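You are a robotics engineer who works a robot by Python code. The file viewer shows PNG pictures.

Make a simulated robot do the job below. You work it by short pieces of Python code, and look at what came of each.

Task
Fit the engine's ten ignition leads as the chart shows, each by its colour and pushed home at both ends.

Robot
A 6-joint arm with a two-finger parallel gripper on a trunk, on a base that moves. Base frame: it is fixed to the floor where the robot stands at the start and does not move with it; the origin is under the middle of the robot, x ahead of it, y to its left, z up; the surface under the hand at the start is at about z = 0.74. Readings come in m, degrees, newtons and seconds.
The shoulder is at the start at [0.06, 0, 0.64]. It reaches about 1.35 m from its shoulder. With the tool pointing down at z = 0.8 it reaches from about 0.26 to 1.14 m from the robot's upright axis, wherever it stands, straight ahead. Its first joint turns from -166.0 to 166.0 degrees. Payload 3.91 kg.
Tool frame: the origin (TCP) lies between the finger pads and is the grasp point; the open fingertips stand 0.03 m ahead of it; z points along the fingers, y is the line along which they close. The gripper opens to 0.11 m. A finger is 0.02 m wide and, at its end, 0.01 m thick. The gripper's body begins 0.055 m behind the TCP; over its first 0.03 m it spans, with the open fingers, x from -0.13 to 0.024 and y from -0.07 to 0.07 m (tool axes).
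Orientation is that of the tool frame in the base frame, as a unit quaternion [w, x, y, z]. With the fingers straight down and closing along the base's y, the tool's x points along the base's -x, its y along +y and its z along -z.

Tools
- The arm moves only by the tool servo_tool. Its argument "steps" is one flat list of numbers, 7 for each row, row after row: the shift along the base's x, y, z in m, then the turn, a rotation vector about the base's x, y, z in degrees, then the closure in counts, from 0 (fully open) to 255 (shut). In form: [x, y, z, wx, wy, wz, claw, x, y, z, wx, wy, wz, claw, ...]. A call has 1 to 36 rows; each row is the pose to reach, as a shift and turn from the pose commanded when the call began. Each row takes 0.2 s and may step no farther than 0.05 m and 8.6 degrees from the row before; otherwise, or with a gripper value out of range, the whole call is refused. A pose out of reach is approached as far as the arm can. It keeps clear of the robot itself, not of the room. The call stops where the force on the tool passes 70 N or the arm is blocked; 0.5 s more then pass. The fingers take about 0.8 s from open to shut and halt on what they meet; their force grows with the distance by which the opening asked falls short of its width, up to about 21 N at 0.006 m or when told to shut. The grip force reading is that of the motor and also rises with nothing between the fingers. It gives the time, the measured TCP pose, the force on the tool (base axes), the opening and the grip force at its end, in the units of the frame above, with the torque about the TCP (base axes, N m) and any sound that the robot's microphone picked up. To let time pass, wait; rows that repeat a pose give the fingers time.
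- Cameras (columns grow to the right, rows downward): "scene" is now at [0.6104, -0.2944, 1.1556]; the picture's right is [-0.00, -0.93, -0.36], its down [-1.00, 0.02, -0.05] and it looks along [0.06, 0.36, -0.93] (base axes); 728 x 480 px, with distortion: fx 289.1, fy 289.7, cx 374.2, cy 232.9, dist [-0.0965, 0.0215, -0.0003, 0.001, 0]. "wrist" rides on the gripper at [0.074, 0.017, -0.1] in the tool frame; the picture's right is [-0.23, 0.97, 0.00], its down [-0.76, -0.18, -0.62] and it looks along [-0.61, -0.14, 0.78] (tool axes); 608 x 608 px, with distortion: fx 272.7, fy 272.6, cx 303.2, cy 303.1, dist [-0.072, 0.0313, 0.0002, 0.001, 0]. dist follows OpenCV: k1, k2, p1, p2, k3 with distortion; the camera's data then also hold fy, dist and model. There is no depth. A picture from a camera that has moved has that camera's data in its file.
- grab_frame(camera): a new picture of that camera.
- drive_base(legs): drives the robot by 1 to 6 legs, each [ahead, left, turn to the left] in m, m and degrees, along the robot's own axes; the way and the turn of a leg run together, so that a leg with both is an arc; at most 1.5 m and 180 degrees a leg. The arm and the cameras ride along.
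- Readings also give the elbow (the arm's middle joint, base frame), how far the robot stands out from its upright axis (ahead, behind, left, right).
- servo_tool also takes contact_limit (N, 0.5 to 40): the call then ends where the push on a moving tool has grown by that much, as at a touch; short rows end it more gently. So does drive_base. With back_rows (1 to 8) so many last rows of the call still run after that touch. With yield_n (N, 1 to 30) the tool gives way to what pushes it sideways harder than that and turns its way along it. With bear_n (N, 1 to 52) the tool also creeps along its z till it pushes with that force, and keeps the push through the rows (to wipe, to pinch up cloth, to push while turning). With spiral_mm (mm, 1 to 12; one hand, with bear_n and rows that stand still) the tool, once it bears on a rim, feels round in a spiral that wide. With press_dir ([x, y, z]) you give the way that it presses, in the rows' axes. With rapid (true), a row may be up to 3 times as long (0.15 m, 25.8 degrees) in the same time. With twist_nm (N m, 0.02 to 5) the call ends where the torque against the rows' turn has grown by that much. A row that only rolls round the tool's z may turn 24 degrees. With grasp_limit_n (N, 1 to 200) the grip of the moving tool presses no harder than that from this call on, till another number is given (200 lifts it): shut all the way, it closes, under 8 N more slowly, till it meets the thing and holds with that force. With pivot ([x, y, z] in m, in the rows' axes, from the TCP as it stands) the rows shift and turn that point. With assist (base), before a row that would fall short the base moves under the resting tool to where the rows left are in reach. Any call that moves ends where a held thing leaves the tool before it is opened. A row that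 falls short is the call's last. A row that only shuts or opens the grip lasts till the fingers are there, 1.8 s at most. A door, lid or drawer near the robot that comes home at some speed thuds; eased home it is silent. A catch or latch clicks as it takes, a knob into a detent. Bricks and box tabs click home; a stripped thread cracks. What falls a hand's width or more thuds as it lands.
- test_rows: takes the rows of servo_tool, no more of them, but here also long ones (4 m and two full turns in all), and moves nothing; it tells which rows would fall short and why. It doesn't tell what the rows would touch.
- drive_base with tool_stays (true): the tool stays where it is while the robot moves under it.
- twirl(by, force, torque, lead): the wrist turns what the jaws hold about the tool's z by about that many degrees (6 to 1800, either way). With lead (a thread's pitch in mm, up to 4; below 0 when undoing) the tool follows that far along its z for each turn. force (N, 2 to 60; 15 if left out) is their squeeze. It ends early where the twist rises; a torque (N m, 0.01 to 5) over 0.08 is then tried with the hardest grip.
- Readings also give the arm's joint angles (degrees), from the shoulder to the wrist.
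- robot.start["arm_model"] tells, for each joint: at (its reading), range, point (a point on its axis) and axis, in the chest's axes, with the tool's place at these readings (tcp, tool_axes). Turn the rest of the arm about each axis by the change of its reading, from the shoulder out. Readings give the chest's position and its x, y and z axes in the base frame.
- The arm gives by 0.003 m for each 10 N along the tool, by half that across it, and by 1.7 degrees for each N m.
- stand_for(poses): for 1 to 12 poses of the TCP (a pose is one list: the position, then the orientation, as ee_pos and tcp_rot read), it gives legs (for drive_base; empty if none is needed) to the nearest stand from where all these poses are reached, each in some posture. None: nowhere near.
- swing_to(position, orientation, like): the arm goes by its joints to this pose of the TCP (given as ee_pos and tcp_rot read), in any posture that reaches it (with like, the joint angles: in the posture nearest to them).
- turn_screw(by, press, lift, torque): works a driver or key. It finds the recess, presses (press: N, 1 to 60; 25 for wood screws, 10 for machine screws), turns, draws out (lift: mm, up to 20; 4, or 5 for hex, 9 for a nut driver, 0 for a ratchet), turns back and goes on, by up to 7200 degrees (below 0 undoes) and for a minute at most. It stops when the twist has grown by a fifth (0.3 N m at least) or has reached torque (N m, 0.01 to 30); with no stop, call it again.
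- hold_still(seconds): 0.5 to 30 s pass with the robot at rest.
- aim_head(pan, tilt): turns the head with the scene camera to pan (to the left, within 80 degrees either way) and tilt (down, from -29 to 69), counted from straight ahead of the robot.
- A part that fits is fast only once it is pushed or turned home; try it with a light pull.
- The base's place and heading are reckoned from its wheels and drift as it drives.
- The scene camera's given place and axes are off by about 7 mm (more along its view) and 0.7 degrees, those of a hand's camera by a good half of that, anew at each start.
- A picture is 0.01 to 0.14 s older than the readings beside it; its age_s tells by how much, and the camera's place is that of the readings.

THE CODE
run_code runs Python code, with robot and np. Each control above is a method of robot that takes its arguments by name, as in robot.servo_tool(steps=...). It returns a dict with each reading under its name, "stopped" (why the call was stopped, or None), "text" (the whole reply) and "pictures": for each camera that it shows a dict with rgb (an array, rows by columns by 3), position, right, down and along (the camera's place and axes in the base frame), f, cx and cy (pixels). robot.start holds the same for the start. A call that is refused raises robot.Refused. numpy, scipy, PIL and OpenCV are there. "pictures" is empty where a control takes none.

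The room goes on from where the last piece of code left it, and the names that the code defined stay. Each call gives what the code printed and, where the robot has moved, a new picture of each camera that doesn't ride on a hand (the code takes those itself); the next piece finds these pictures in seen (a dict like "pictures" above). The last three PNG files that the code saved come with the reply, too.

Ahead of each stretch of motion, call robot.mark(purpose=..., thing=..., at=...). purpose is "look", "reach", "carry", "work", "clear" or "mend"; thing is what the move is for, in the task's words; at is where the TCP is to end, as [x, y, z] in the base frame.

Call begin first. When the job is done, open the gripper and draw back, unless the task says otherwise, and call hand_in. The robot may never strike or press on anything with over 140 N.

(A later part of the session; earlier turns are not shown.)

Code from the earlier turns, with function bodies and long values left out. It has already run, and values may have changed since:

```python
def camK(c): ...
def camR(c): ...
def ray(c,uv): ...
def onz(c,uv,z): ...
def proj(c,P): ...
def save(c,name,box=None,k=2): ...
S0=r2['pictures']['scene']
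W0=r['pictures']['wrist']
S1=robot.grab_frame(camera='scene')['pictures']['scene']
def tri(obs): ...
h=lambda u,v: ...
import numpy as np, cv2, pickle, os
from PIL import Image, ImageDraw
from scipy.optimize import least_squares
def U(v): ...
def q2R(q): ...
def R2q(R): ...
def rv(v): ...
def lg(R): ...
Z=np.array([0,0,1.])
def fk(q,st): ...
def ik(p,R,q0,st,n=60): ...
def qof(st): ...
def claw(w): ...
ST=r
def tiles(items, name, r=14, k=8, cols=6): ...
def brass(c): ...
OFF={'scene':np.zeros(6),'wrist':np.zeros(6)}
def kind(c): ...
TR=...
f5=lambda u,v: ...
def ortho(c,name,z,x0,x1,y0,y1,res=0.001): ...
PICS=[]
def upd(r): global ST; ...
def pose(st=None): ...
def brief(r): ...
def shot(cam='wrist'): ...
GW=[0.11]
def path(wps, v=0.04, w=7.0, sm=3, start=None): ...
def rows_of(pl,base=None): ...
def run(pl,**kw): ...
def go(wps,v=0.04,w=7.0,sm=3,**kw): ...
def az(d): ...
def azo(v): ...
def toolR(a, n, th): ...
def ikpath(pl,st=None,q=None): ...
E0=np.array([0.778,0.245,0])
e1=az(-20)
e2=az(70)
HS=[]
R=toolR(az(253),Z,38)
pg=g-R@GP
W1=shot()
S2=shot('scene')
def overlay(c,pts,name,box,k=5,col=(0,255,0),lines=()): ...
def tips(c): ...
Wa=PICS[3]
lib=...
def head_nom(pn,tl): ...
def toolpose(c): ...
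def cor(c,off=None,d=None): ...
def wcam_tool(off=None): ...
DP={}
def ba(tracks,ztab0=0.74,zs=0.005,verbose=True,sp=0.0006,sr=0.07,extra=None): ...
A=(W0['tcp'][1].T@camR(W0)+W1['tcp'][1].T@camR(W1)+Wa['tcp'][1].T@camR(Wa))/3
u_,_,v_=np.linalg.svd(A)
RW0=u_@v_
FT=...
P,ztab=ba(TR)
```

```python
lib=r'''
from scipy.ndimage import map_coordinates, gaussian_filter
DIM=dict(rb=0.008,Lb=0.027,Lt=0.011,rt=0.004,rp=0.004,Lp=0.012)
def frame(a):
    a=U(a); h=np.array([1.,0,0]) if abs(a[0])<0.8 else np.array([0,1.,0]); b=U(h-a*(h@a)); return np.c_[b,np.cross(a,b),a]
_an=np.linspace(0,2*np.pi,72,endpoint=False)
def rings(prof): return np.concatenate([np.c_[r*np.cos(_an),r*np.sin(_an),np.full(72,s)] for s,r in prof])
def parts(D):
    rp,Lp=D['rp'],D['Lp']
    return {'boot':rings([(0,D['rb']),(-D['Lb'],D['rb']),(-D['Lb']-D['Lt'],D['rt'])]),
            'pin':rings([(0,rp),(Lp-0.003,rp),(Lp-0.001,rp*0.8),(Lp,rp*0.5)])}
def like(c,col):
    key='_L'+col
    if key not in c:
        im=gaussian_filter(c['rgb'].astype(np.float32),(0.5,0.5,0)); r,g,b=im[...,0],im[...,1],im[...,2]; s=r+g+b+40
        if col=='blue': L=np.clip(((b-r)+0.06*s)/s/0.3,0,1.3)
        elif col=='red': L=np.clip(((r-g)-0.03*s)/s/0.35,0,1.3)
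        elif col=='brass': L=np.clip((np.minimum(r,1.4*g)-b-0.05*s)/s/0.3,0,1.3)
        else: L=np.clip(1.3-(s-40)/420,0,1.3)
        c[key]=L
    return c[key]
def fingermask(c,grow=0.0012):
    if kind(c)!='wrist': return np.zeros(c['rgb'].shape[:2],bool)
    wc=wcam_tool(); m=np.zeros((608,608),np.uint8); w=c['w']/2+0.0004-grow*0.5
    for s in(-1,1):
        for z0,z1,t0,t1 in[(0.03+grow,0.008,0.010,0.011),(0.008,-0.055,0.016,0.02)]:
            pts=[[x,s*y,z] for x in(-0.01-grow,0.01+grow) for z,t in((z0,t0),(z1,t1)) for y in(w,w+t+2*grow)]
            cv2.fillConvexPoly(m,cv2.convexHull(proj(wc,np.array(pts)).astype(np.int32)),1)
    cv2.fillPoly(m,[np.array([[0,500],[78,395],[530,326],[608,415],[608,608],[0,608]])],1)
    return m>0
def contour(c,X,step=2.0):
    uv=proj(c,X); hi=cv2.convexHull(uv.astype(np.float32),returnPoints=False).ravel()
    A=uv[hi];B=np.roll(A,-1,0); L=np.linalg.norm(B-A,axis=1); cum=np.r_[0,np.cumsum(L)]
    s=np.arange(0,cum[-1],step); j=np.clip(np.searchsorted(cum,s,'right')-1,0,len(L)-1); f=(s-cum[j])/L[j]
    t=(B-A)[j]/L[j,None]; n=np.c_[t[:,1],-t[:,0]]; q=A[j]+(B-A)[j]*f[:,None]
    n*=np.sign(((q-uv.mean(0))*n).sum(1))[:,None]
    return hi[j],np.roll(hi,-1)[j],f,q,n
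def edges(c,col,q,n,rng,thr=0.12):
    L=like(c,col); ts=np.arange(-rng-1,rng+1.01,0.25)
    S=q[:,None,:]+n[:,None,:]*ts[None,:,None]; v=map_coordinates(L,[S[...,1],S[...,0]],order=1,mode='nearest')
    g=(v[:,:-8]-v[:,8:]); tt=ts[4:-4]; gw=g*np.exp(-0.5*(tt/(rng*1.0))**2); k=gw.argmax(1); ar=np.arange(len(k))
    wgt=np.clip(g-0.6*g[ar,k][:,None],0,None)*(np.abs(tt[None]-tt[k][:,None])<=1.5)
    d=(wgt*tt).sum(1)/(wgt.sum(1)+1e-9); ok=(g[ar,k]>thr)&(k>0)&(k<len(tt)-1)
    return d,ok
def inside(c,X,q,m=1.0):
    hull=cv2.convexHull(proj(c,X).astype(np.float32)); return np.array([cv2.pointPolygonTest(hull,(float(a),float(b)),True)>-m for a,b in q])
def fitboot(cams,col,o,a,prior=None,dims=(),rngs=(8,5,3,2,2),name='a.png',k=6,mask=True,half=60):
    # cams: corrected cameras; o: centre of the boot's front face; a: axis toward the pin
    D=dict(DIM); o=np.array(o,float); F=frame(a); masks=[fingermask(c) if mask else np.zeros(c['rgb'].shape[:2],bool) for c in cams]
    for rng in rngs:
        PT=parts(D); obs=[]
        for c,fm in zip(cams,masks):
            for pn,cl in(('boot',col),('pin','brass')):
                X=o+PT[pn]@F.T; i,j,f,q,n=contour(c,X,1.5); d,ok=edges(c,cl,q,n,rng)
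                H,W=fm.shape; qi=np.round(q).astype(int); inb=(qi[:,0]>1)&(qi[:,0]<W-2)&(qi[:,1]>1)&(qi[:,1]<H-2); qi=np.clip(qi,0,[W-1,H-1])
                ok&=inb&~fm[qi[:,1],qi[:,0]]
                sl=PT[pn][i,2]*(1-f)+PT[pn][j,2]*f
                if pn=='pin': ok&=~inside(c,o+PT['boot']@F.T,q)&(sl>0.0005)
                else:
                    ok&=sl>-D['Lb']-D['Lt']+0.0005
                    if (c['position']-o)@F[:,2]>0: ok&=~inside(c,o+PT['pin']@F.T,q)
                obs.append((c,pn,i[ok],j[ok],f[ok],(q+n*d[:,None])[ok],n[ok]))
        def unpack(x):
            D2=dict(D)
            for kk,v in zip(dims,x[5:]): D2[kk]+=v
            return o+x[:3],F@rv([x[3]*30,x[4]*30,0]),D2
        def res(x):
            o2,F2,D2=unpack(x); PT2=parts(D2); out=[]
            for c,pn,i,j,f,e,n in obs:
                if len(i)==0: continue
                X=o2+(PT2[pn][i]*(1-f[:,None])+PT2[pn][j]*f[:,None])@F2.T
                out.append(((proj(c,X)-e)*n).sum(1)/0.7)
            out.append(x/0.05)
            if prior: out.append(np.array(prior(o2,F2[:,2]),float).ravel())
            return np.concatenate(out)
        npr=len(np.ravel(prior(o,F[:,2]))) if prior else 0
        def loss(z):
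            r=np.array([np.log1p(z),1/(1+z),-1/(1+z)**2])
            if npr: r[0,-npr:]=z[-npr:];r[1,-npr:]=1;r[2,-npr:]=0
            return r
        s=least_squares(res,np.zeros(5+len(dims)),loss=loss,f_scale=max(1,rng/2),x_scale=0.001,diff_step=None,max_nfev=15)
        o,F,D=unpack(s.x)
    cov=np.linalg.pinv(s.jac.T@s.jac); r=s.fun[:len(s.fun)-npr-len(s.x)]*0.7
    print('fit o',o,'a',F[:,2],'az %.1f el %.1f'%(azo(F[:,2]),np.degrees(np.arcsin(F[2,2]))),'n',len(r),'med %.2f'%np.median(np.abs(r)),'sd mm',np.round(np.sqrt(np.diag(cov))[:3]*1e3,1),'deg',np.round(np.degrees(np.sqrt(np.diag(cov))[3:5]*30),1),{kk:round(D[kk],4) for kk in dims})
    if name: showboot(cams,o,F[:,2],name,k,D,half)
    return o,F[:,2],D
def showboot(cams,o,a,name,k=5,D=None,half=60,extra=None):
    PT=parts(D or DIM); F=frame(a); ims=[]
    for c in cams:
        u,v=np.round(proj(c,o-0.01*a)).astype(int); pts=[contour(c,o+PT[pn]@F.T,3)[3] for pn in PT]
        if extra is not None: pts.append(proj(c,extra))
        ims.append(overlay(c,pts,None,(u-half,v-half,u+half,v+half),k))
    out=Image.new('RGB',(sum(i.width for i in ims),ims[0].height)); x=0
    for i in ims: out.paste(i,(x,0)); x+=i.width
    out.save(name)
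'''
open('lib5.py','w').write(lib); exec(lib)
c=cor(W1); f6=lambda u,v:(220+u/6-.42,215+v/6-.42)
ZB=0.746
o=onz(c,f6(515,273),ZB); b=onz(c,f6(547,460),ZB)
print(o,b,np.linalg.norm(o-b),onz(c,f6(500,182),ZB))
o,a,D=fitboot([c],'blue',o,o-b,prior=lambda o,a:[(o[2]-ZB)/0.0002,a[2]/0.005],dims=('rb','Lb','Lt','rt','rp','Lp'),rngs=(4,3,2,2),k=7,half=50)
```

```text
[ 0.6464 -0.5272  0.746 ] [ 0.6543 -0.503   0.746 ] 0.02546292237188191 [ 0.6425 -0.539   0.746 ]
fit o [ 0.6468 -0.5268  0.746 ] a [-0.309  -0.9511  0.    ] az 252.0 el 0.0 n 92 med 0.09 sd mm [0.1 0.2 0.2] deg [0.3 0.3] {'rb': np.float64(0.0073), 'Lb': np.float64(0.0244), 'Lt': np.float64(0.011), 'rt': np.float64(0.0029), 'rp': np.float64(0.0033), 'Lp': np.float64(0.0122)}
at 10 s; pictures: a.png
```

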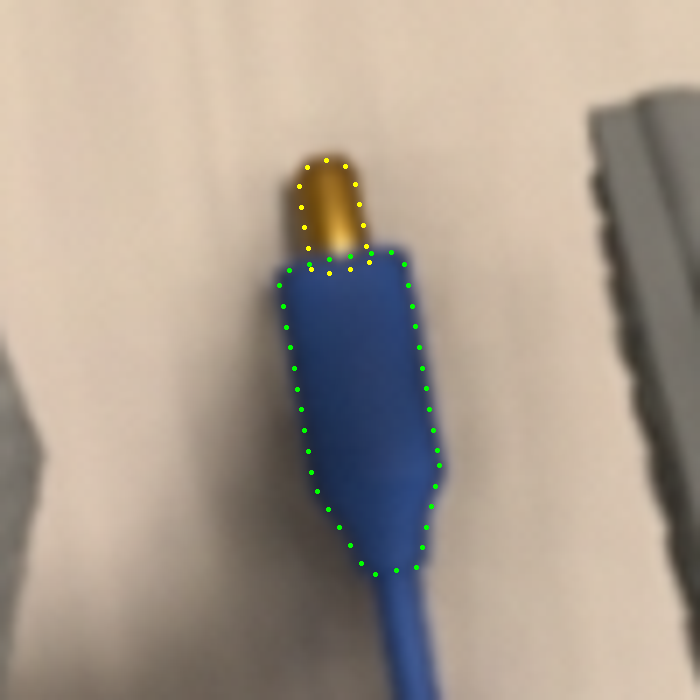

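```python
DIM.update(rb=0.008,Lb=0.0255,Lt=0.0112,rt=0.0035,rp=0.0038,Lp=0.0124)
_edges=edges
def edges(c,col,q,n,rng,thr=0.12):
    d,ok=_edges(c,col,q,n,rng,thr); return d+{'blue':0.8,'red':0.8,'brass':0.5,'black':0.}[col],ok
o,a,D=fitboot([c],'blue',o,a,prior=lambda o,a:[(o[2]-ZB)/0.0002,a[2]/0.005],rngs=(3,2),name=None)
CN=np.array([-0.01,0,0.03])
def grasp_pose(o,a,n,th,s=0.019,d=0.007):
    R=toolR(a,n,th); n=U(n-a*(n@a)); return o-a*s-n*d-R@CN,R
pg,Rg=grasp_pose(o,a,Z,38); print(pg)
r=go([(pg+[0,0,0.008],Rg,0.036)],v=0.03)
r=go([(pg-[0,0,0.005],Rg,0.036)],v=0.003,sm=1,contact_limit=3)
p,R=pose(); print('corner',p+R@CN)
W2=shot(); save(W2,'a.png',(180,180,430,400),4)
```

```text
fit o [ 0.6467 -0.5272  0.746 ] a [-0.3088 -0.9511 -0.0002] az 252.0 el -0.0 n 96 med 0.12 sd mm [0.1 0.2 0.2] deg [0.3 0.3] {}
[ 0.6558 -0.4991  0.7688]
t 11.4 stop None p [0.6551, -0.4986, 0.7771] F [0.2, -0.5, 1.2] T [0.0, 0.02, 0.02] w 0.0359 0.2 q [30.8, 19.4, 0.0, 101.5, -45.1, 58.3, -78.6] out [0.799, 0.305, 0.305, 0.531]
  >> joints allow a turn about the tool's z of: [250.0, -90.0]
t 12.9 stop stopped in row 5: the force on the tool changed by as much as was asked; the commanded pose now lies on the row's line, as far along as the tool got p [0.6548, -0.499, 0.7697] F [0.2, -0.5, 0.5] T [-0.01, 0.01, -0.04] w 0.0359 0.0 q [31.0, 19.7, 0.0, 101.8, -44.8, 57.6, -78.6] out [0.798, 0.305, 0.305, 0.532]
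  >> joints allow a turn about the tool's z of: [250.0, -90.0] | stopped in row 5: the force on the tool changed by as much as was asked; the commanded pose now lies on the row's line, as far along as the tool got
corner [ 0.6516 -0.5089  0.7398]
at 13 s; pictures: scene, a.png
```

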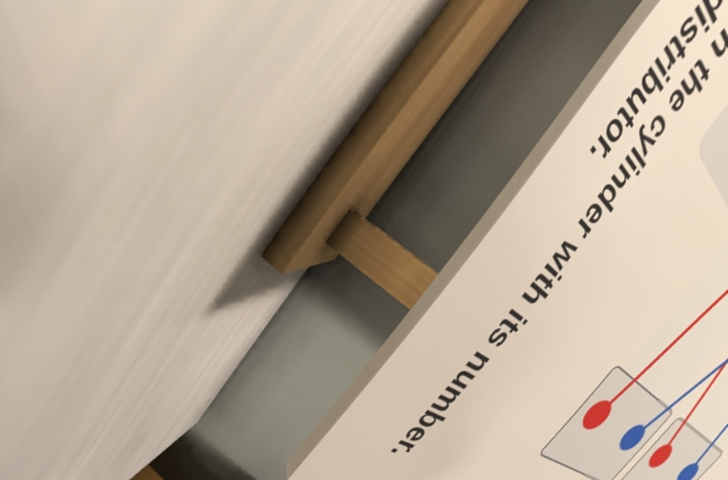

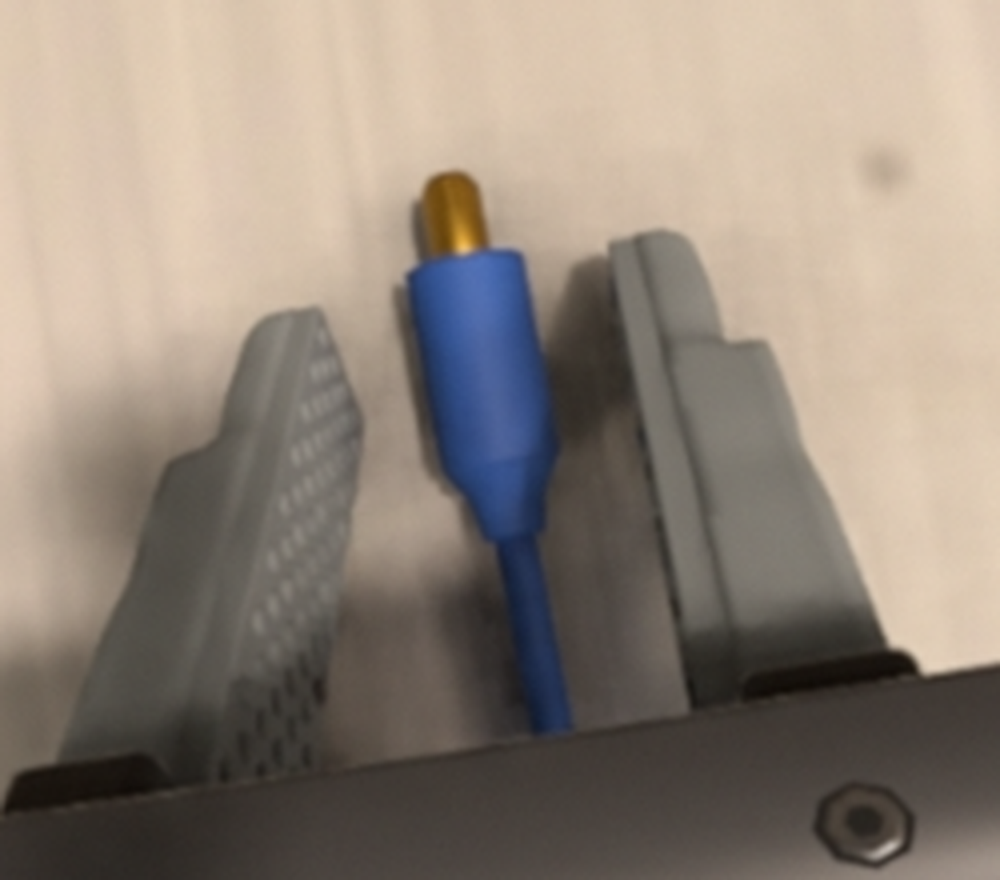

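```python
ZT=0.7393; ZB=ZT+0.008
pri_tab=lambda o,a:[(o[2]-ZB)/0.0003,a[2]/0.01]
o2,a2,D=fitboot([cor(W2)],'blue',o,a,prior=pri_tab,dims=('rb','Lb','rp','Lp'),rngs=(4,3,2),name=None)
o3,a3,D=fitboot([cor(W1),cor(W2)],'blue',o2,a2,dims=('rb','Lb','rp','Lp'),rngs=(3,2),name=None)
p,R=pose(); print('in tool',(o2-p)@R,a2@R)
def grip(w=0.0,n=1,**kw):
    r=upd(robot.servo_tool(steps=[0,0,0,0,0,0,claw(w)]*n,**kw)); GW[0]=w; brief(r); return r
r=grip(0.0)
W3=shot()
o4,a4,D=fitboot([cor(W3)],'blue',o2,a2,prior=pri_tab,rngs=(4,3,2),k=7,half=55)
p,R=toolpose(W3); print('in tool',(o4-p)@R,a4@R)
```

```text
fit o [ 0.6461 -0.5258  0.7473] a [-0.3003 -0.9538 -0.0027] az 252.5 el -0.2 n 147 med 0.16 sd mm [0.1 0.1 0.3] deg [0.6 0.2] {'rb': np.float64(0.008), 'Lb': np.float64(0.0247), 'rp': np.float64(0.0038), 'Lp': np.float64(0.0119)}
fit o [ 0.6473 -0.5293  0.731 ] a [-0.2927 -0.9536 -0.0704] az 252.9 el -4.0 n 243 med 0.22 sd mm [0.2 0.6 2.2] deg [2.9 0.4] {'rb': np.float64(0.0088), 'Lb': np.float64(0.0279), 'rp': np.float64(0.0042), 'Lp': np.float64(0.0138)}
in tool [0.0086 0.0001 0.0349] [ 0.7901 -0.0056  0.613 ]
t 13.8 stop None p [0.6552, -0.4985, 0.7701] F [-0.2, -0.5, -0.5] T [0.03, 0.0, 0.01] w 0.0139 21.5 q [30.9, 19.7, 0.0, 101.7, -44.7, 57.8, -78.7] out [0.799, 0.305, 0.305, 0.528]
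  >> mean force: [0.01, 0.32, 0.2] | joints allow a turn about the tool's z of: [250.0, -90.0]
fit o [ 0.6463 -0.5257  0.7472] a [-0.2941 -0.9557 -0.0096] az 252.9 el -0.5 n 65 med 0.25 sd mm [0.1 0.1 0.3] deg [0.5 0.3] {}
in tool [0.0086 0.0002 0.0356] [ 0.7852 -0.0118  0.6191]
at 14 s; pictures: scene, a.png
```

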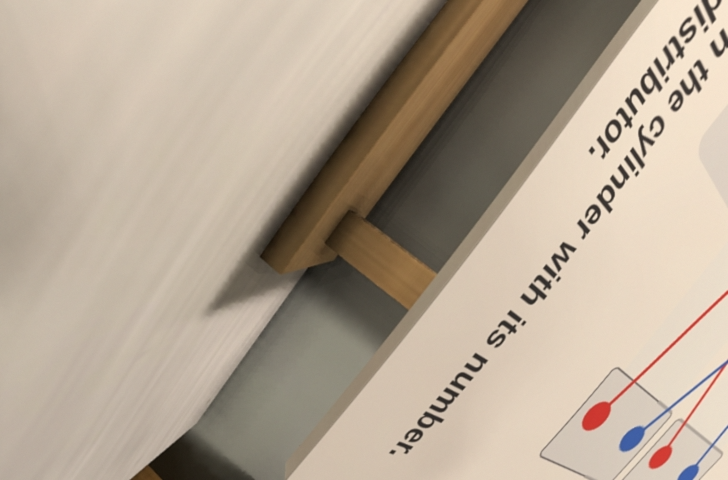

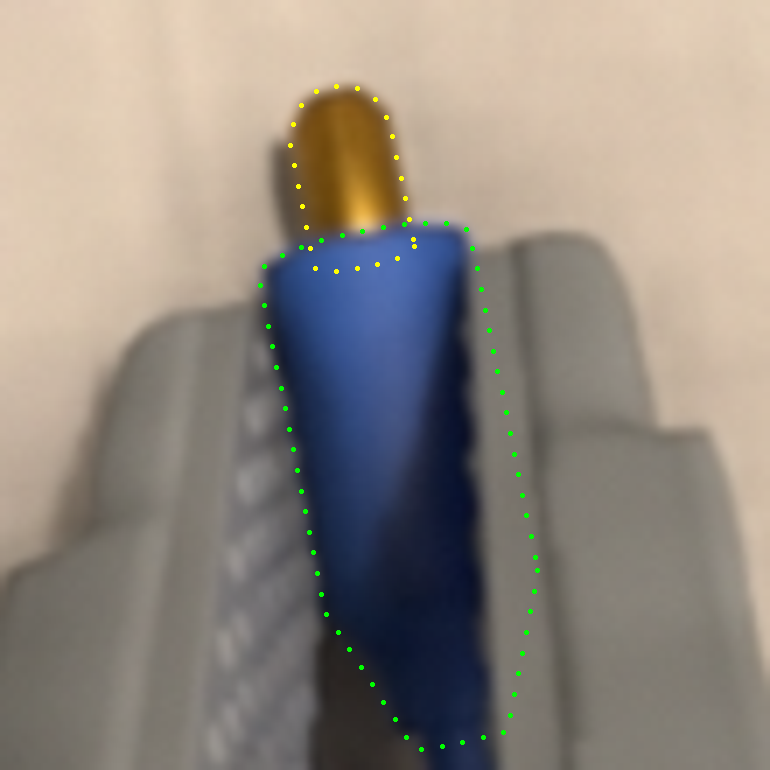

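```python
DIM.update(rb=0.008,Lb=0.025,Lp=0.012)
HO=np.array([0.0086,0.0002,0.0353]); HA=U([0.788,0,0.616])
def held_R(u,a=-Z):
    # tool orientation that points the held boot along a, with the hand toward azimuth u
    n=U(az(u)-a*(az(u)@a)); nt=U(-Z-HA*(-Z@HA))
    return np.c_[a,n,np.cross(a,n)]@np.c_[HA,nt,np.cross(HA,nt)].T
def held(o,u,a=-Z):
    R=held_R(u,a); return np.array(o,float)-R@HO,R
def eng(a,b,z): return E0+a*e1+b*e2+z*Z
def toe(p): return np.array([(p-E0)@e1,(p-E0)@e2,p[2]])
E0=np.array([0.783,0.250,0])
robot.mark(purpose='carry',thing='blue lead to blue tower 4',at=held([0.8656,0.190,0.945],170)[0].tolist())
p,R=pose(); pt,Rt=held(eng(0.03,-0.42,1.06),215)
pl=path([(p+[0,0.015,0.06],R,0),(pt,Rt,0)])
print(np.round(ikpath(pl)[::3],0))
r=run(pl)
W4=shot(); save(W4,'a.png',k=1.6)
```

```text
[[ 31.  19. 101. -44.  59. -79.   0.]
 [ 30.  14.  98. -32.  64. -85.   0.]
 [ 30.   9.  97. -11.  67. -87.   0.]
 [ 31.   5.  97.   8.  70. -87.   0.]
 [ 31.  -0.  98.  27.  71. -84.   0.]
 [ 30.  -5. 102.  45.  68. -80.   0.]]
t 18.0 stop None p [0.6498, -0.1676, 1.0898] F [-0.5, -0.3, 0.6] T [0.0, 0.06, -0.01] w 0.0139 20.8 q [29.7, -6.8, 0.0, 103.4, 51.0, 66.4, -78.9] out [0.707, 0.305, 0.305, 0.335]
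  >> joints allow a turn about the tool's z of: [250.0, -90.0]
at 19 s; pictures: scene, a.png
```

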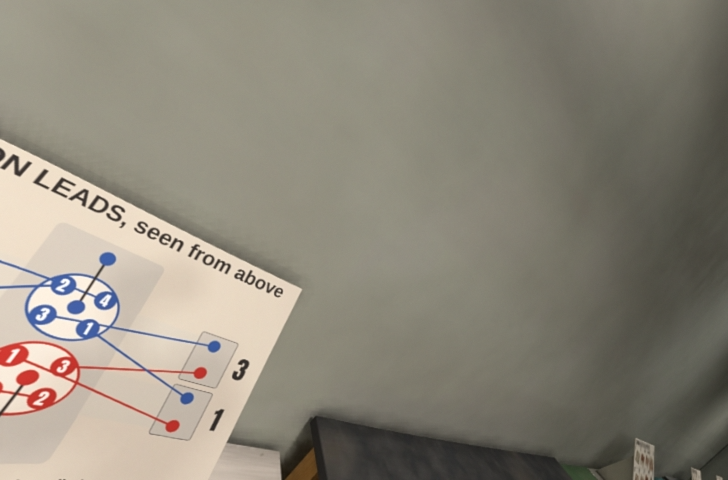

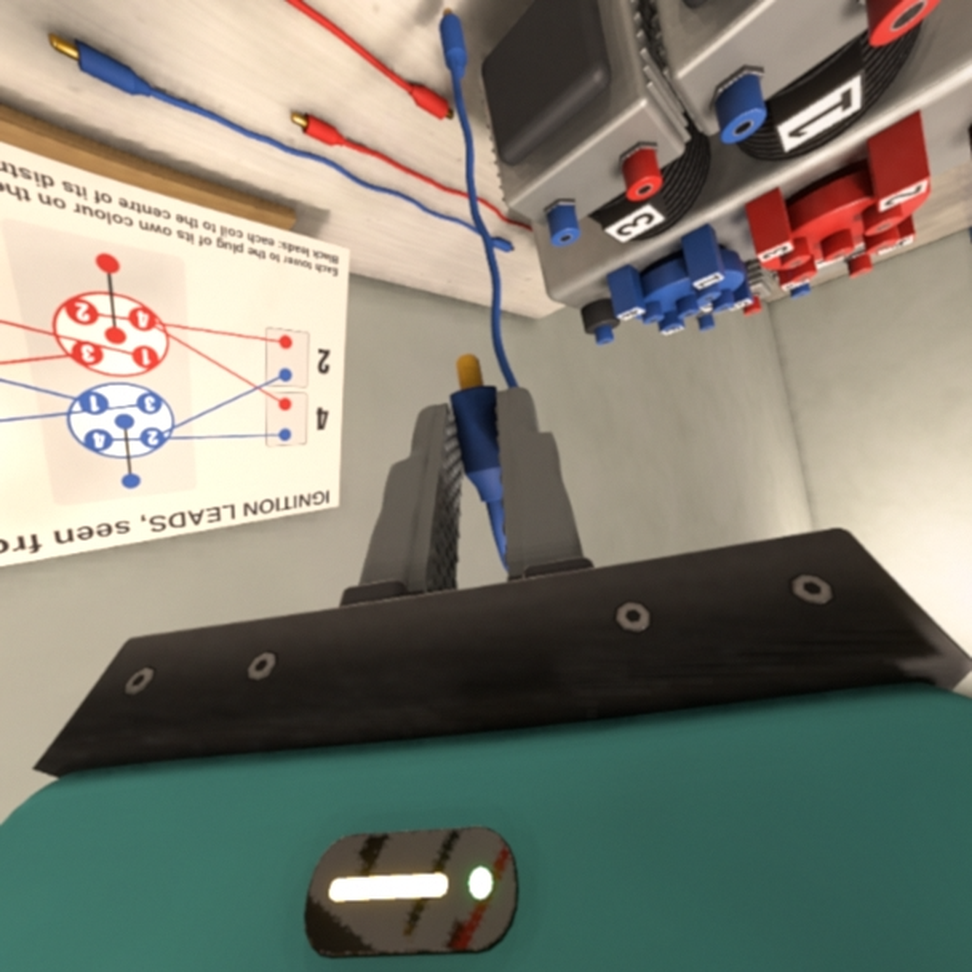

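```python
def view(c,name='a.png',box=None,k=1.6,pts=(),rot=None):
    box=box or (0,0,c['rgb'].shape[1],c['rgb'].shape[0]); cc=cor(c)
    im=overlay(c,[proj(cc,np.array(p).reshape(-1,3)) for p in pts],None,box,k); d=ImageDraw.Draw(im)
    if rot is None: rot=cc['down'][2]>0.2
    if rot: im=im.rotate(180)
    d=ImageDraw.Draw(im); st=100 if (box[2]-box[0])>350 else (50 if (box[2]-box[0])>150 else 20)
    for u in range(0,800,st):
        x=(u+.5-box[0])*k; y=(u+.5-box[1])*k
        if rot: x=im.width-x; y=im.height-y
        if 0<x<im.width: d.line([(x,0),(x,7)],fill=(255,255,0)); d.text((x+2,6),str(u),fill=(255,255,0))
        if 0<y<im.height: d.line([(0,y),(7,y)],fill=(255,255,0)); d.text((9,y-5),str(u),fill=(255,255,0))
    im.save(name); return im
c=cor(W4)
print(toe(onz(c,(446/1.6,10/1.6),ZT)),toe(onz(c,(455/1.6,70/1.6),0.785)))
SK={}
for nm,a_,b_ in [('B4',.0975,-.03),('B2',.0975,.03),('Bc',.0675,0),('B3',.0375,.03),('B1',.0375,-.03),('R1',-.0375,.03),('R3',-.0375,-.03),('Rc',-.0675,0),('R4',-.0975,.03),('R2',-.0975,-.03)]: SK[nm]=eng(a_,b_,.9446)
SK['cB']=eng(.17,0,.9373);SK['cR']=eng(-.17,0,.9373)
for nm,a_,b_ in [('b3',.088,-.215),('r3',.024,-.215),('b1',-.037,-.215),('r1',-.101,-.215),('b4',.101,.215),('r4',.037,.215),('b2',-.024,.215),('r2',-.088,.215)]: SK[nm]=eng(a_,b_,.9125)
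print({k:toe(P[k]) for k in ['b3','r3','b1','r1','cB','B4']})
view(W4,'a.png',(330,0,608,230),4.5,[list(SK.values())],rot=False)
```

```text
[ 0.1152 -0.2735  0.7393] [ 0.1165 -0.2751  0.785 ]
{'b3': array([ 0.0864, -0.2153,  0.912 ]), 'r3': array([ 0.0229, -0.2198,  0.9139]), 'b1': array([-0.0366, -0.2214,  0.9138]), 'r1': array([-0.1024, -0.2166,  0.9109]), 'cB': array([0.1716, 0.0038, 0.9373]), 'B4': array([ 0.0981, -0.0279,  0.9446])}
at 19 s; pictures: a.png
```

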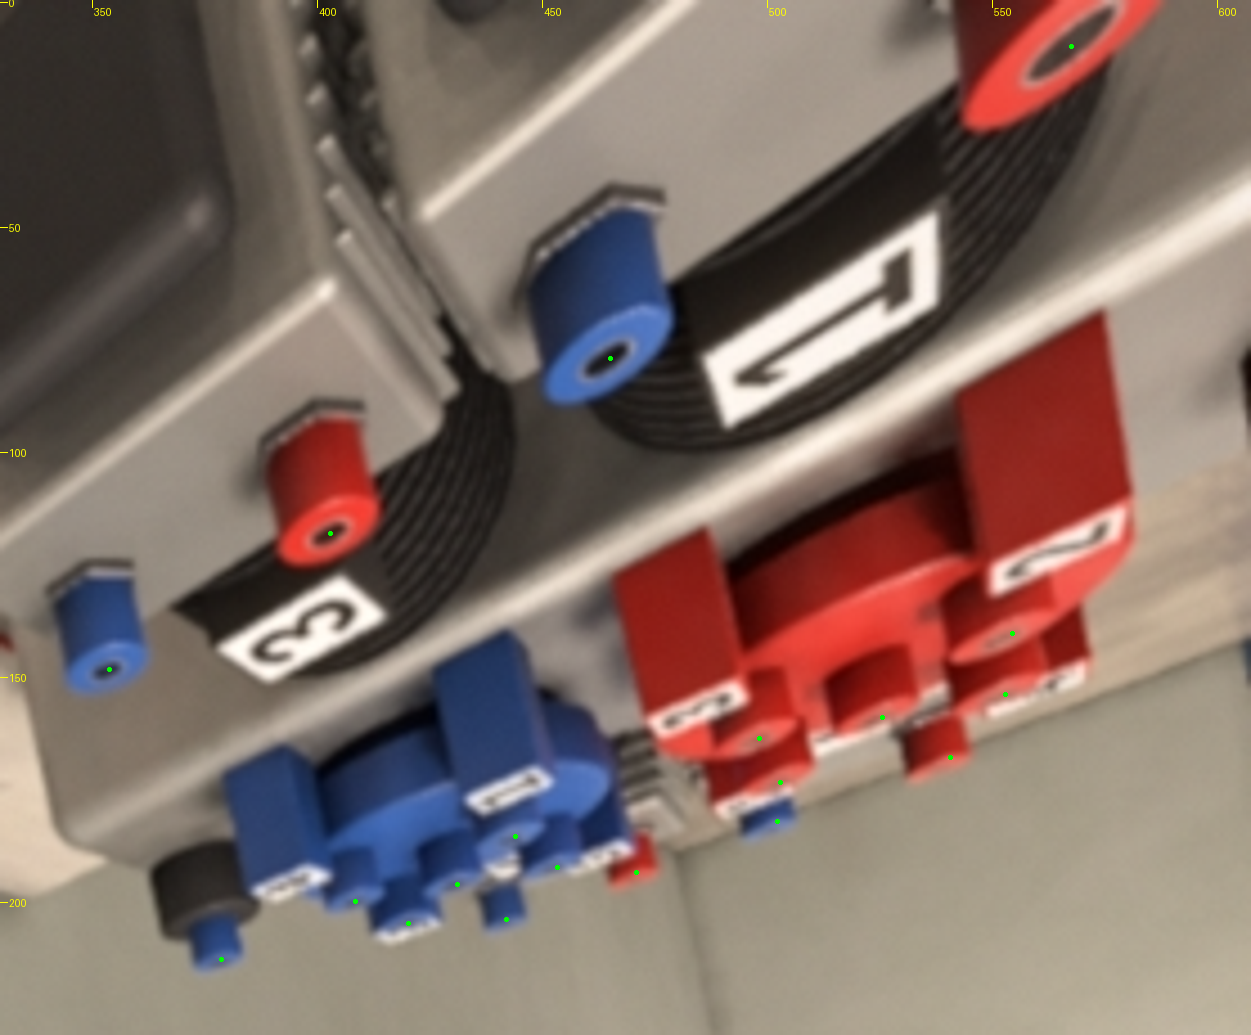

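```python
view(W4,'a.png',(220,0,400,380),3)
W4c=cor(W4)
for dist in (0.28,0.42):
    o_=W4c['position']+ray(W4c,(281,10))*dist
    try: oo,aa,_=fitboot([W4c],'blue',o_,-Z,rngs=(4,3,2,2),name='b.png',half=40,k=8); print(toe(oo))
    except Exception as e: print(e)
```

```text
fit o [ 0.6847 -0.1181  0.8937] a [-0.6125 -0.289  -0.7358] az 205.3 el -47.4 n 34 med 0.36 sd mm [30.6 19.6 34.5] deg [45.4 73. ] {}
[ 0.0335 -0.3795  0.8937]
fit o [ 0.7821 -0.0561  0.7725] a [ 0.0308  0.0312 -0.999 ] az 45.4 el -87.5 n 66 med 0.11 sd mm [3.  2.1 4.2] deg [1.  1.4] {}
[ 0.1039 -0.2879  0.7725]
at 19 s; pictures: a.png, b.png
```

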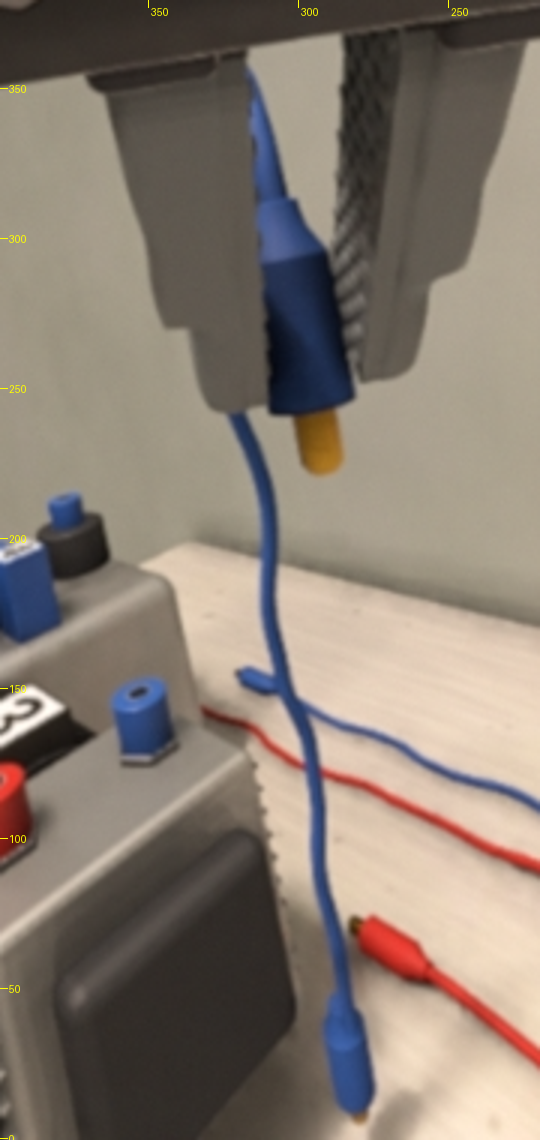

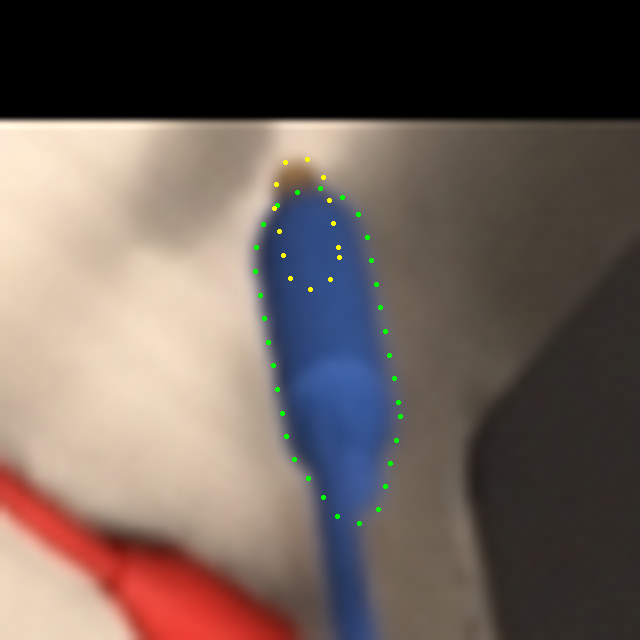

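```python
def tilt(d,t): return -(Z*np.cos(np.radians(t))+az(d)*np.sin(np.radians(t)))   # boot axis with the cable leaving toward azimuth d
wa=held(eng(0.04,-0.42,1.11),190,tilt(320,28)); wb=held(eng(0.06,-0.30,1.11),160,tilt(250,38))
pl=path([(*wa,0),(*wb,0)],w=6)
print(np.round(ikpath(pl)[::2],0))
```

```text
[[ 29.  -6. 103.  50.  67. -76.   0.]
 [ 29.  -6.  99.  46.  68. -64.   0.]
 [ 28.  -4.  95.  41.  72. -49.   0.]
 [ 27.  -3.  92.  38.  74. -36.   0.]
 [ 24.  -5.  95.  40.  66. -27.   0.]
 [ 20.  -8.  99.  40.  54. -18.   0.]
 [ 15. -10. 103.  38.  41.  -6.   0.]
 [ 11. -11. 106.  31.  30.   7.   0.]]
at 19 s; pictures: none, as the robot has not moved
```

```python
r=run(pl)
W5=shot(); S5=shot('scene')
guess=[eng(0.06,-0.43,z) for z in np.arange(0.76,1.1,0.03)]
view(W5,'a.png',k=1.5,pts=[list(SK.values())]); print(proj(cor(S5),np.array(guess))[[0,3,6,9]],proj(cor(W5),np.array(guess))[[0,3,6,9]])
```

```text
t 26.3 stop None p [0.7092, -0.0617, 1.129] F [-0.1, -0.1, -1.3] T [0.0, 0.03, 0.02] w 0.0139 21.1 q [9.6, -11.6, 0.0, 106.4, 29.5, 28.1, 10.8] out [0.745, 0.305, 0.305, 0.305]
  >> joints allow a turn about the tool's z of: [160.0, -180.0]
[[ 131.2812  520.9189]
 [  94.5806  540.9132]
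 [   3.4903  597.1087]
 [-823.4874 1191.4689]] [[-340.0624    5.3408]
 [-144.8677  140.7534]
 [ -25.9319  237.853 ]
 [  67.972   330.6796]]
at 27 s; pictures: scene, a.png
```

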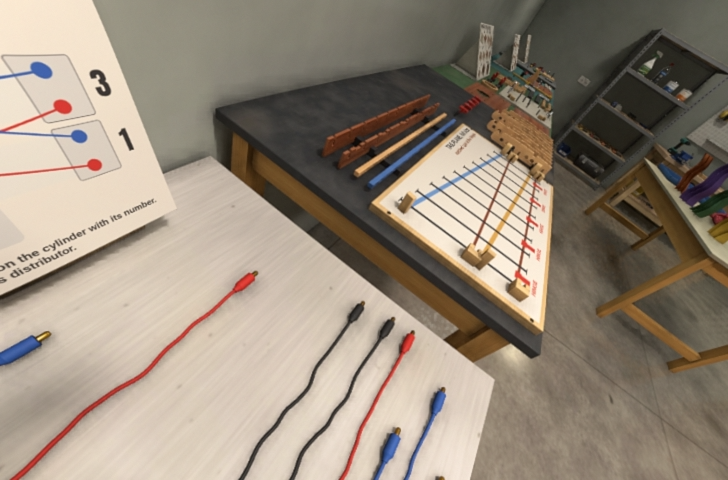

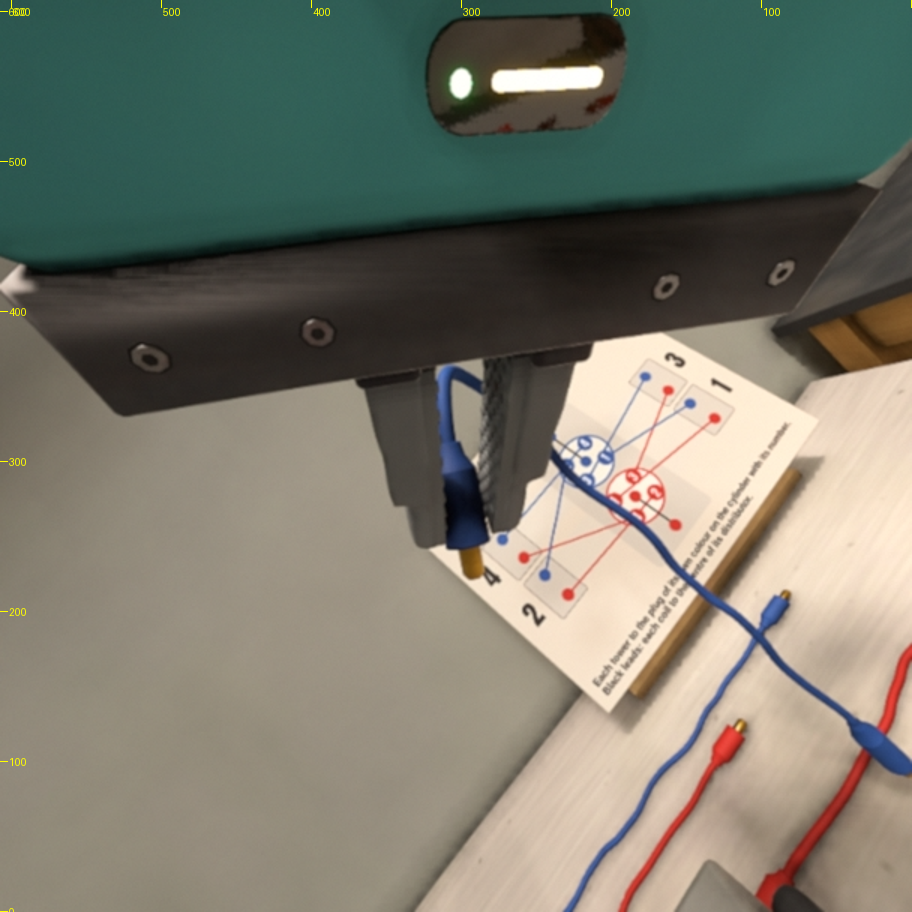

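```python
c=cor(W5)
for z in (0.77,0.80,0.83): print(toe(onz(c,(15,108),z)))
oo,aa,_=fitboot([c],'blue',onz(c,(3,98),0.79),-Z,rngs=(6,4,3,2),name='b.png',half=40,k=8); print(toe(oo))
p,R=pose(); print(toe(p+R@HO))
```

```text
[ 0.1494 -0.3751  0.77  ]
[ 0.1308 -0.3694  0.8   ]
[ 0.1123 -0.3638  0.83  ]
fit o [ 0.7974 -0.1512  0.7595] a [-0.0266  0.0531 -0.9982] az 116.6 el -86.6 n 67 med 0.10 sd mm [2.4 1.8 5.2] deg [1.3 1.6] {}
[ 0.1508 -0.3721  0.7595]
[ 0.0598 -0.3004  1.1067]
at 27 s; pictures: b.png
```

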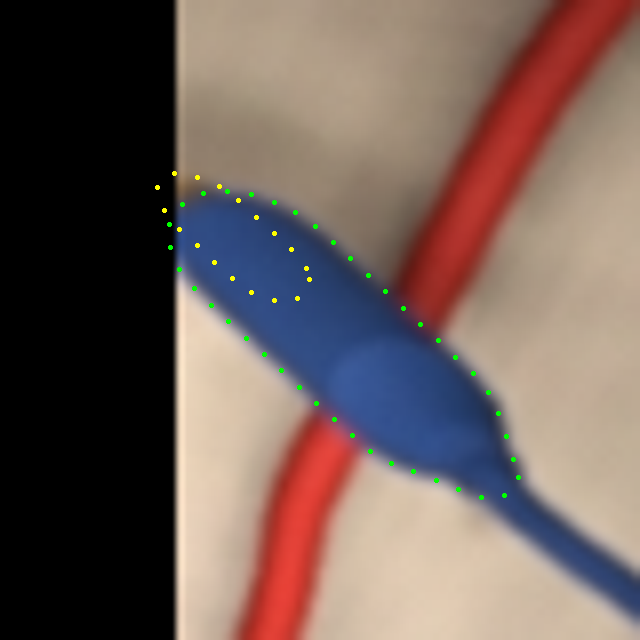

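```python
wc=held(eng(-0.03,-0.21,1.115),160,tilt(250,38)); wd=held(eng(0.02,-0.06,1.06),165,tilt(245,30))
r=go([(*wc,0),(*wd,0)],v=0.025)
W6=shot(); view(W6,'a.png',k=1.5,pts=[list(SK.values())])
```

```text
t 31.7 stop None p [0.7537, 0.1788, 1.0864] F [-1.0, -0.5, -1.7] T [-0.02, 0.03, -0.02] w 0.0139 21.6 q [-18.5, -5.3, 0.0, 105.3, -37.0, 23.4, 76.2] out [0.788, 0.305, 0.305, 0.305]
  >> joints allow a turn about the tool's z of: [90.0, -250.0]
at 32 s; pictures: scene, a.png
```

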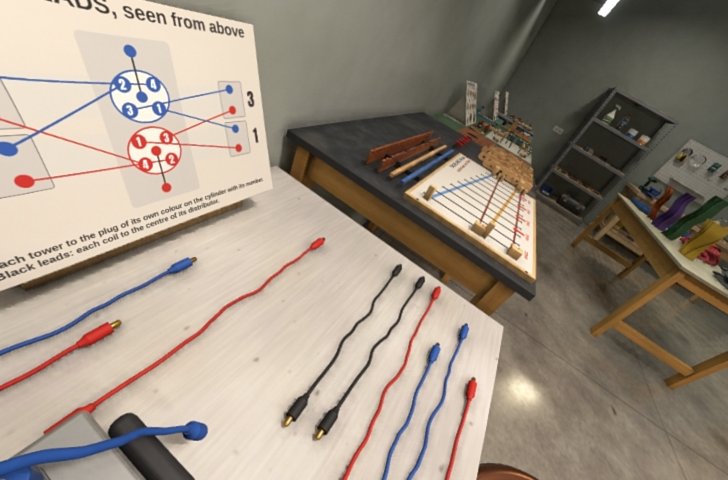

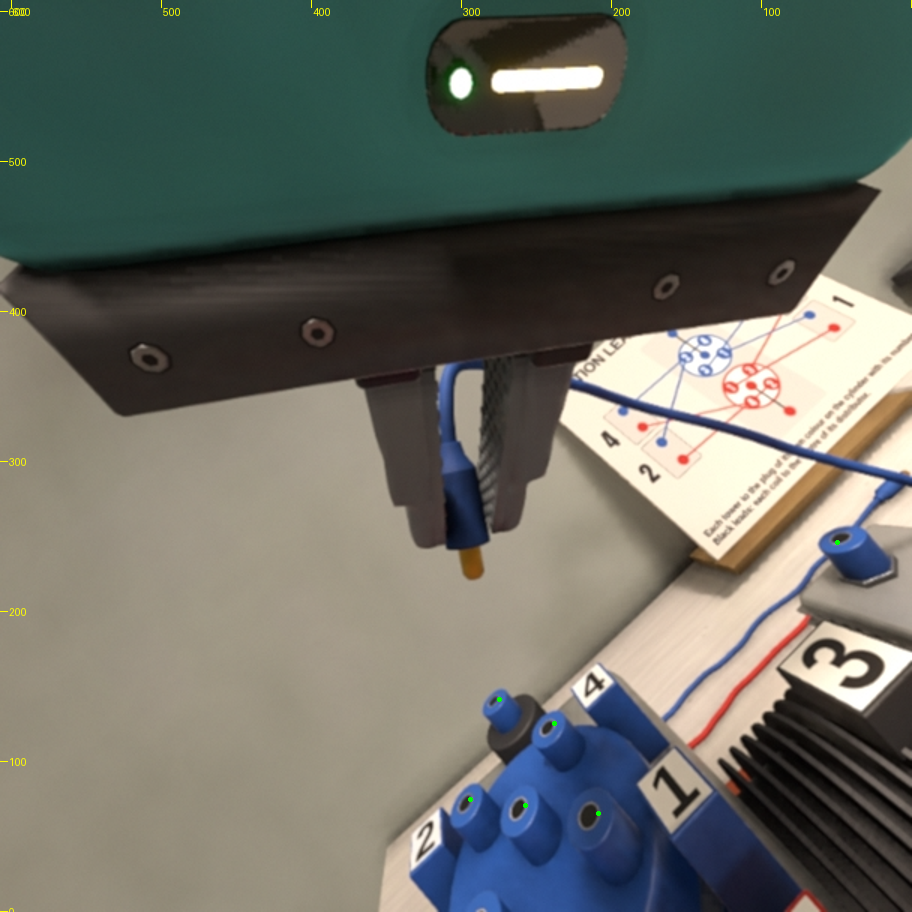

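```python
lib=r'''
def sockcol(n): return 'blue' if n[0] in 'Bb' or n=='cB' else 'red'
def findsock(c,n,P0=None,rng=0.005,res=0.0002):
    cc=cor(c); P0=SK[n] if P0 is None else P0; m=int(round((0.009+rng)/res)); g=np.arange(-m,m+1)*res
    X,Y=np.meshgrid(g,g); Pp=P0+np.c_[X.ravel(),Y.ravel(),np.zeros(X.size)]
    if (P0-cc['position'])@cc['along']<0.03: return None
    uv=proj(cc,Pp).astype(np.float32).reshape(*X.shape,2); H,W=c['rgb'].shape[:2]; u0=proj(cc,P0)
    if not(5<u0[0]<W-5 and 5<u0[1]<H-5): return None
    if fingermask(c)[int(u0[1]),int(u0[0])]: return None
    im=cv2.remap(c['rgb'].astype(np.float32),uv[...,0],uv[...,1],cv2.INTER_CUBIC,borderMode=cv2.BORDER_REPLICATE)
    L=(im[...,2]-im[...,0]) if sockcol(n)=='blue' else (im[...,0]-im[...,1])
    k=int(round(0.008/res)); gg=np.arange(-k,k+1)*res; rr=np.hypot(*np.meshgrid(gg,gg))
    T=np.clip((rr-0.0046)/0.002+0.5,0,1).astype(np.float32); M=(rr<=0.0078).astype(np.float32)
    cc_=cv2.matchTemplate(L,T,cv2.TM_CCOEFF_NORMED,mask=M); cc_=np.nan_to_num(cc_)
    j,i=np.unravel_index(cc_.argmax(),cc_.shape); d=np.array([(i+k-m)*res,(j+k-m)*res,0])
    return proj(cc,P0+d),float(cc_.max()),d
def scan(c,names=None,thr=0.85,show=None,rng=0.005,minel=12):
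    out={}; it=[]
    for n in names or SK:
        v=cor(c)['position']-SK[n]; el=np.degrees(np.arcsin(v[2]/np.linalg.norm(v)))
        if el<minel or np.linalg.norm(v)>0.62: continue
        f=findsock(c,n,rng=rng)
        if f and f[1]>thr and np.abs(f[2]).max()<rng: out[n]=f; it.append((c,f[0],'%s %.2f'%(n,f[1])))
    print({n:(round(f[1],2),np.round(f[2][:2]*1e3,1).tolist()) for n,f in out.items()})
    if show and it: tiles(it,show,r=12,k=7,cols=7)
    return out,it
'''
open('lib6.py','w').write(lib); exec(lib)
al=[];FS={}
for nm,c in [('S0',S0),('S1',S1),('W0',W0),('W4',W4),('W6',W6)]:
    FS[nm],it=scan(c,thr=0.8,rng=0.008); al+=[(a,b,nm+' '+l) for a,b,l in it]
tiles(al,'a.png',r=10,k=7,cols=9)
S6=shot('scene'); c=cor(S6)
for z in (0.78,0.81,0.84): print(toe(onz(c,(195,431),z)))
```

```text
{'B4': (0.9, [2.4, 3.8]), 'B1': (0.89, [2.8, 2.8]), 'R3': (0.89, [1.0, 2.6]), 'R2': (0.9, [1.4, 1.0]), 'b3': (0.94, [-0.8, -0.2]), 'r3': (0.95, [-1.6, -0.8]), 'b1': (0.95, [-1.2, -2.2]), 'r1': (0.94, [-1.4, -2.4])}
{'B4': (0.89, [2.0, 2.6]), 'b3': (0.95, [-1.4, -1.0]), 'r3': (0.95, [-2.0, -1.8]), 'b1': (0.95, [-1.2, -3.2]), 'r1': (0.96, [-1.8, -3.8])}
{'r3': (0.91, [-1.0, -2.6])}
{'b3': (0.85, [0.8, 0.0]), 'r3': (0.93, [0.2, 0.0]), 'b1': (0.94, [0.6, -0.4]), 'r1': (0.9, [-0.2, -0.4])}
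{'B4': (0.95, [2.4, 4.0]), 'B2': (0.94, [1.8, 3.4]), 'Bc': (0.95, [2.8, 3.2]), 'B1': (0.95, [3.4, 3.0]), 'cB': (0.86, [5.6, 3.6]), 'b3': (0.9, [-0.2, -3.6])}
[ 0.0634 -0.3126  0.78  ]
[ 0.0565 -0.3081  0.81  ]
[ 0.0496 -0.3035  0.84  ]
at 32 s; pictures: a.png
```

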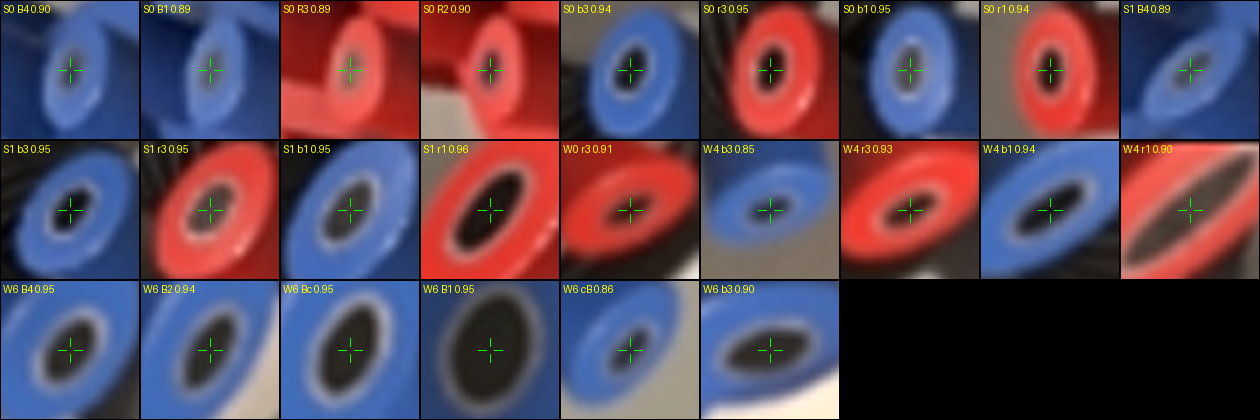

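```python
for k in ['b3','r3','b1','r1','cB','B4']: TR.pop(k,None)
for k in list(TR):
    if TR[k][0] is not None: TR[k]=(0.008,TR[k][1])
OBS={}
def addobs(c,fs):
    for n,f in fs.items(): OBS.setdefault(n,[]).append((c,f[0]))
for nm,c in [('S0',S0),('S1',S1),('W0',W0),('W4',W4),('W6',W6)]: addobs(c,FS[nm])
OBS['cB']+=[(S0,h(208,33)),(S1,h(132,330))]
def grp(n): return 'T' if n[0] in 'BR' else ('C' if n[0]=='c' else 'P')
def samez(Pd):
    o=[]
    for g in 'TCP':
        zs=np.array([Pd[n][2] for n in Pd if n in SK and grp(n)==g])
        if len(zs)>1: o+=list((zs-zs.mean())/0.0002)
    return np.array(o)
def remap(verbose=True):
    global P
    T=dict(TR); T.update({n:(None,o) for n,o in OBS.items() if len({tuple(np.round(c['tcp'][0],2)) for c,_ in o})>1})
    P,zt=ba(T,ztab0=ZT,zs=0.001,verbose=False,extra=samez)
    zg={g:np.mean([P[n][2] for n in P if n in SK and grp(n)==g]) for g in 'TCP'}
    for n in SK:
        if n in P: SK[n]=P[n]
        elif n in OBS: SK[n]=np.mean([onz(cor(c),uv,zg[grp(n)]) for c,uv in OBS[n]],0)
        else: SK[n]=np.r_[SK[n][:2],zg[grp(n)]]
        if verbose and n in OBS: print(n,SK[n],toe(SK[n])[:2],np.round([np.linalg.norm(proj(cor(c),SK[n])-np.array(uv)) for c,uv in OBS[n]],1))
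remap()
```

```text
scene mm [ 3.2  2.2 18.1] deg [-0.34  0.79  0.72] sd [0.9 1.3 0.5] [0.09 0.1  0.05]
wrist mm [ 1.9 -1.6  6. ] deg [-0.05  0.15  0.42] sd [0.3 0.5 0.6] [0.11 0.09 0.08]
ztab 0.739 0.0008 piv [-0.0005 -0.0006 -0.0014] finger [-0.0005  0.0009 -0.    ] cost 14.5
pose shifts [[0.2, 0.14, 0.28, -0.0, -0.03, 0.02], [0.11, 0.06, 0.01, 0.04, -0.01, 0.0], [-0.37, -0.08, -0.03, -0.0, 0.01, 0.01], [0.06, -0.06, 0.05, -0.0, 0.01, -0.01], [-0.01, -0.06, -0.21, -0.02, -0.01, 0.01]]
B4 [0.8666 0.1925 0.945 ] [ 0.0982 -0.0255] [0.2 0.2 0.3]
B2 [0.8859 0.2482 0.945 ] [0.0973 0.0335] [0.]
Bc [0.8485 0.2301 0.945 ] [0.0684 0.0037] [0.]
B1 [0.8107 0.212  0.945 ] [ 0.039  -0.0262] [0.2 0.1]
R3 [0.7387 0.2379 0.945 ] [-0.0375 -0.0265] [0.]
R2 [0.6826 0.257  0.945 ] [-0.0967 -0.0278] [0.]
cB [0.946  0.1955 0.938 ] [0.1718 0.0045] [0.5 0.3 0.2]
b3 [0.7904 0.0159 0.9143] [ 0.087  -0.2175] [0.1 0.1 0.3 0.1]
r3 [0.7298 0.0369 0.9143] [ 0.0229 -0.2184] [0.2 0.1 0.2 0.1]
b1 [0.6733 0.0567 0.9143] [-0.0369 -0.2192] [0.1 0.2 0.2]
r1 [0.613  0.0782 0.9143] [-0.101  -0.2196] [0.2 0.3 0.2]
at 32 s; pictures: none, as the robot has not moved
```

```python
UU=185
r=go([(*held(eng(0.055,-0.035,0.995),172,tilt(245,20)),0),(*held(SK['B4']+[0,0,0.022],UU),0)],v=0.02,w=5)
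W7=shot(); fs,_=scan(W7,thr=0.8)
def fitheld(c,col,name=None,sd=0.0007,sa=1.5,rngs=(5,3,2)):
    p,R=toolpose(c); cc=cor(c,d=np.zeros(6)); nt=U(-Z-HA*(-Z@HA)); n=R@nt; y=R[:,1]; o0=p+R@HO
    pri=lambda o,a:[(o-o0)@n/sd,a@n/np.radians(sa),(o-o0)@y/0.001,a@y/0.03]
    o,a,_=fitboot([cc],col,o0,R@HA,prior=pri,rngs=rngs,name=name,k=7,half=55)
    print('in tool',(o-p)@R,a@R,'shift mm (a,n,y)',np.round(np.array([(o-o0)@(R@HA),(o-o0)@n,(o-o0)@y])*1e3,1),'lean',np.round(np.degrees([a@n,a@y]),1)); return (o-p)@R,a@R
ho,ha=fitheld(W7,'blue')
p,R=toolpose(W7); tip=p+R@(ho+ha*DIM['Lp']); print('tip-socket',tip-SK['B4'])
view(W7,'a.png',(150,100,450,400),3.3,[list(SK.values()),[tip,np.r_[tip[:2],SK['B4'][2]]]])
```

```text
t 34.4 stop None p [0.8438, 0.1924, 0.9942] F [-0.4, 0.9, 0.3] T [0.02, 0.01, -0.03] w 0.0139 20.4 q [-16.0, 5.7, 0.0, 99.7, -21.9, 24.7, 27.3] out [0.875, 0.305, 0.305, 0.305]
  >> joints allow a turn about the tool's z of: [140.0, -200.0]
{'B4': (0.93, [-2.4, 1.2]), 'B2': (0.88, [-2.8, 0.2]), 'Bc': (0.96, [-2.2, 0.8]), 'B3': (0.95, [0.2, 2.6]), 'B1': (0.95, [-1.4, 1.2])}
fit o [0.8666 0.1943 0.9656] a [-0.0083 -0.033  -0.9994] az 255.9 el -88.0 n 64 med 0.35 sd mm [0.7 0.1 0.2] deg [0.4 1. ] {}
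in tool [0.0083 0.     0.0356] [ 0.7916 -0.0331  0.6101] shift mm (a,n,y) [-0.  -0.5 -0.2] lean [ 0.4 -1.9]
tip-socket [-0.0001  0.0014  0.0087]
at 35 s; pictures: scene, a.png
```

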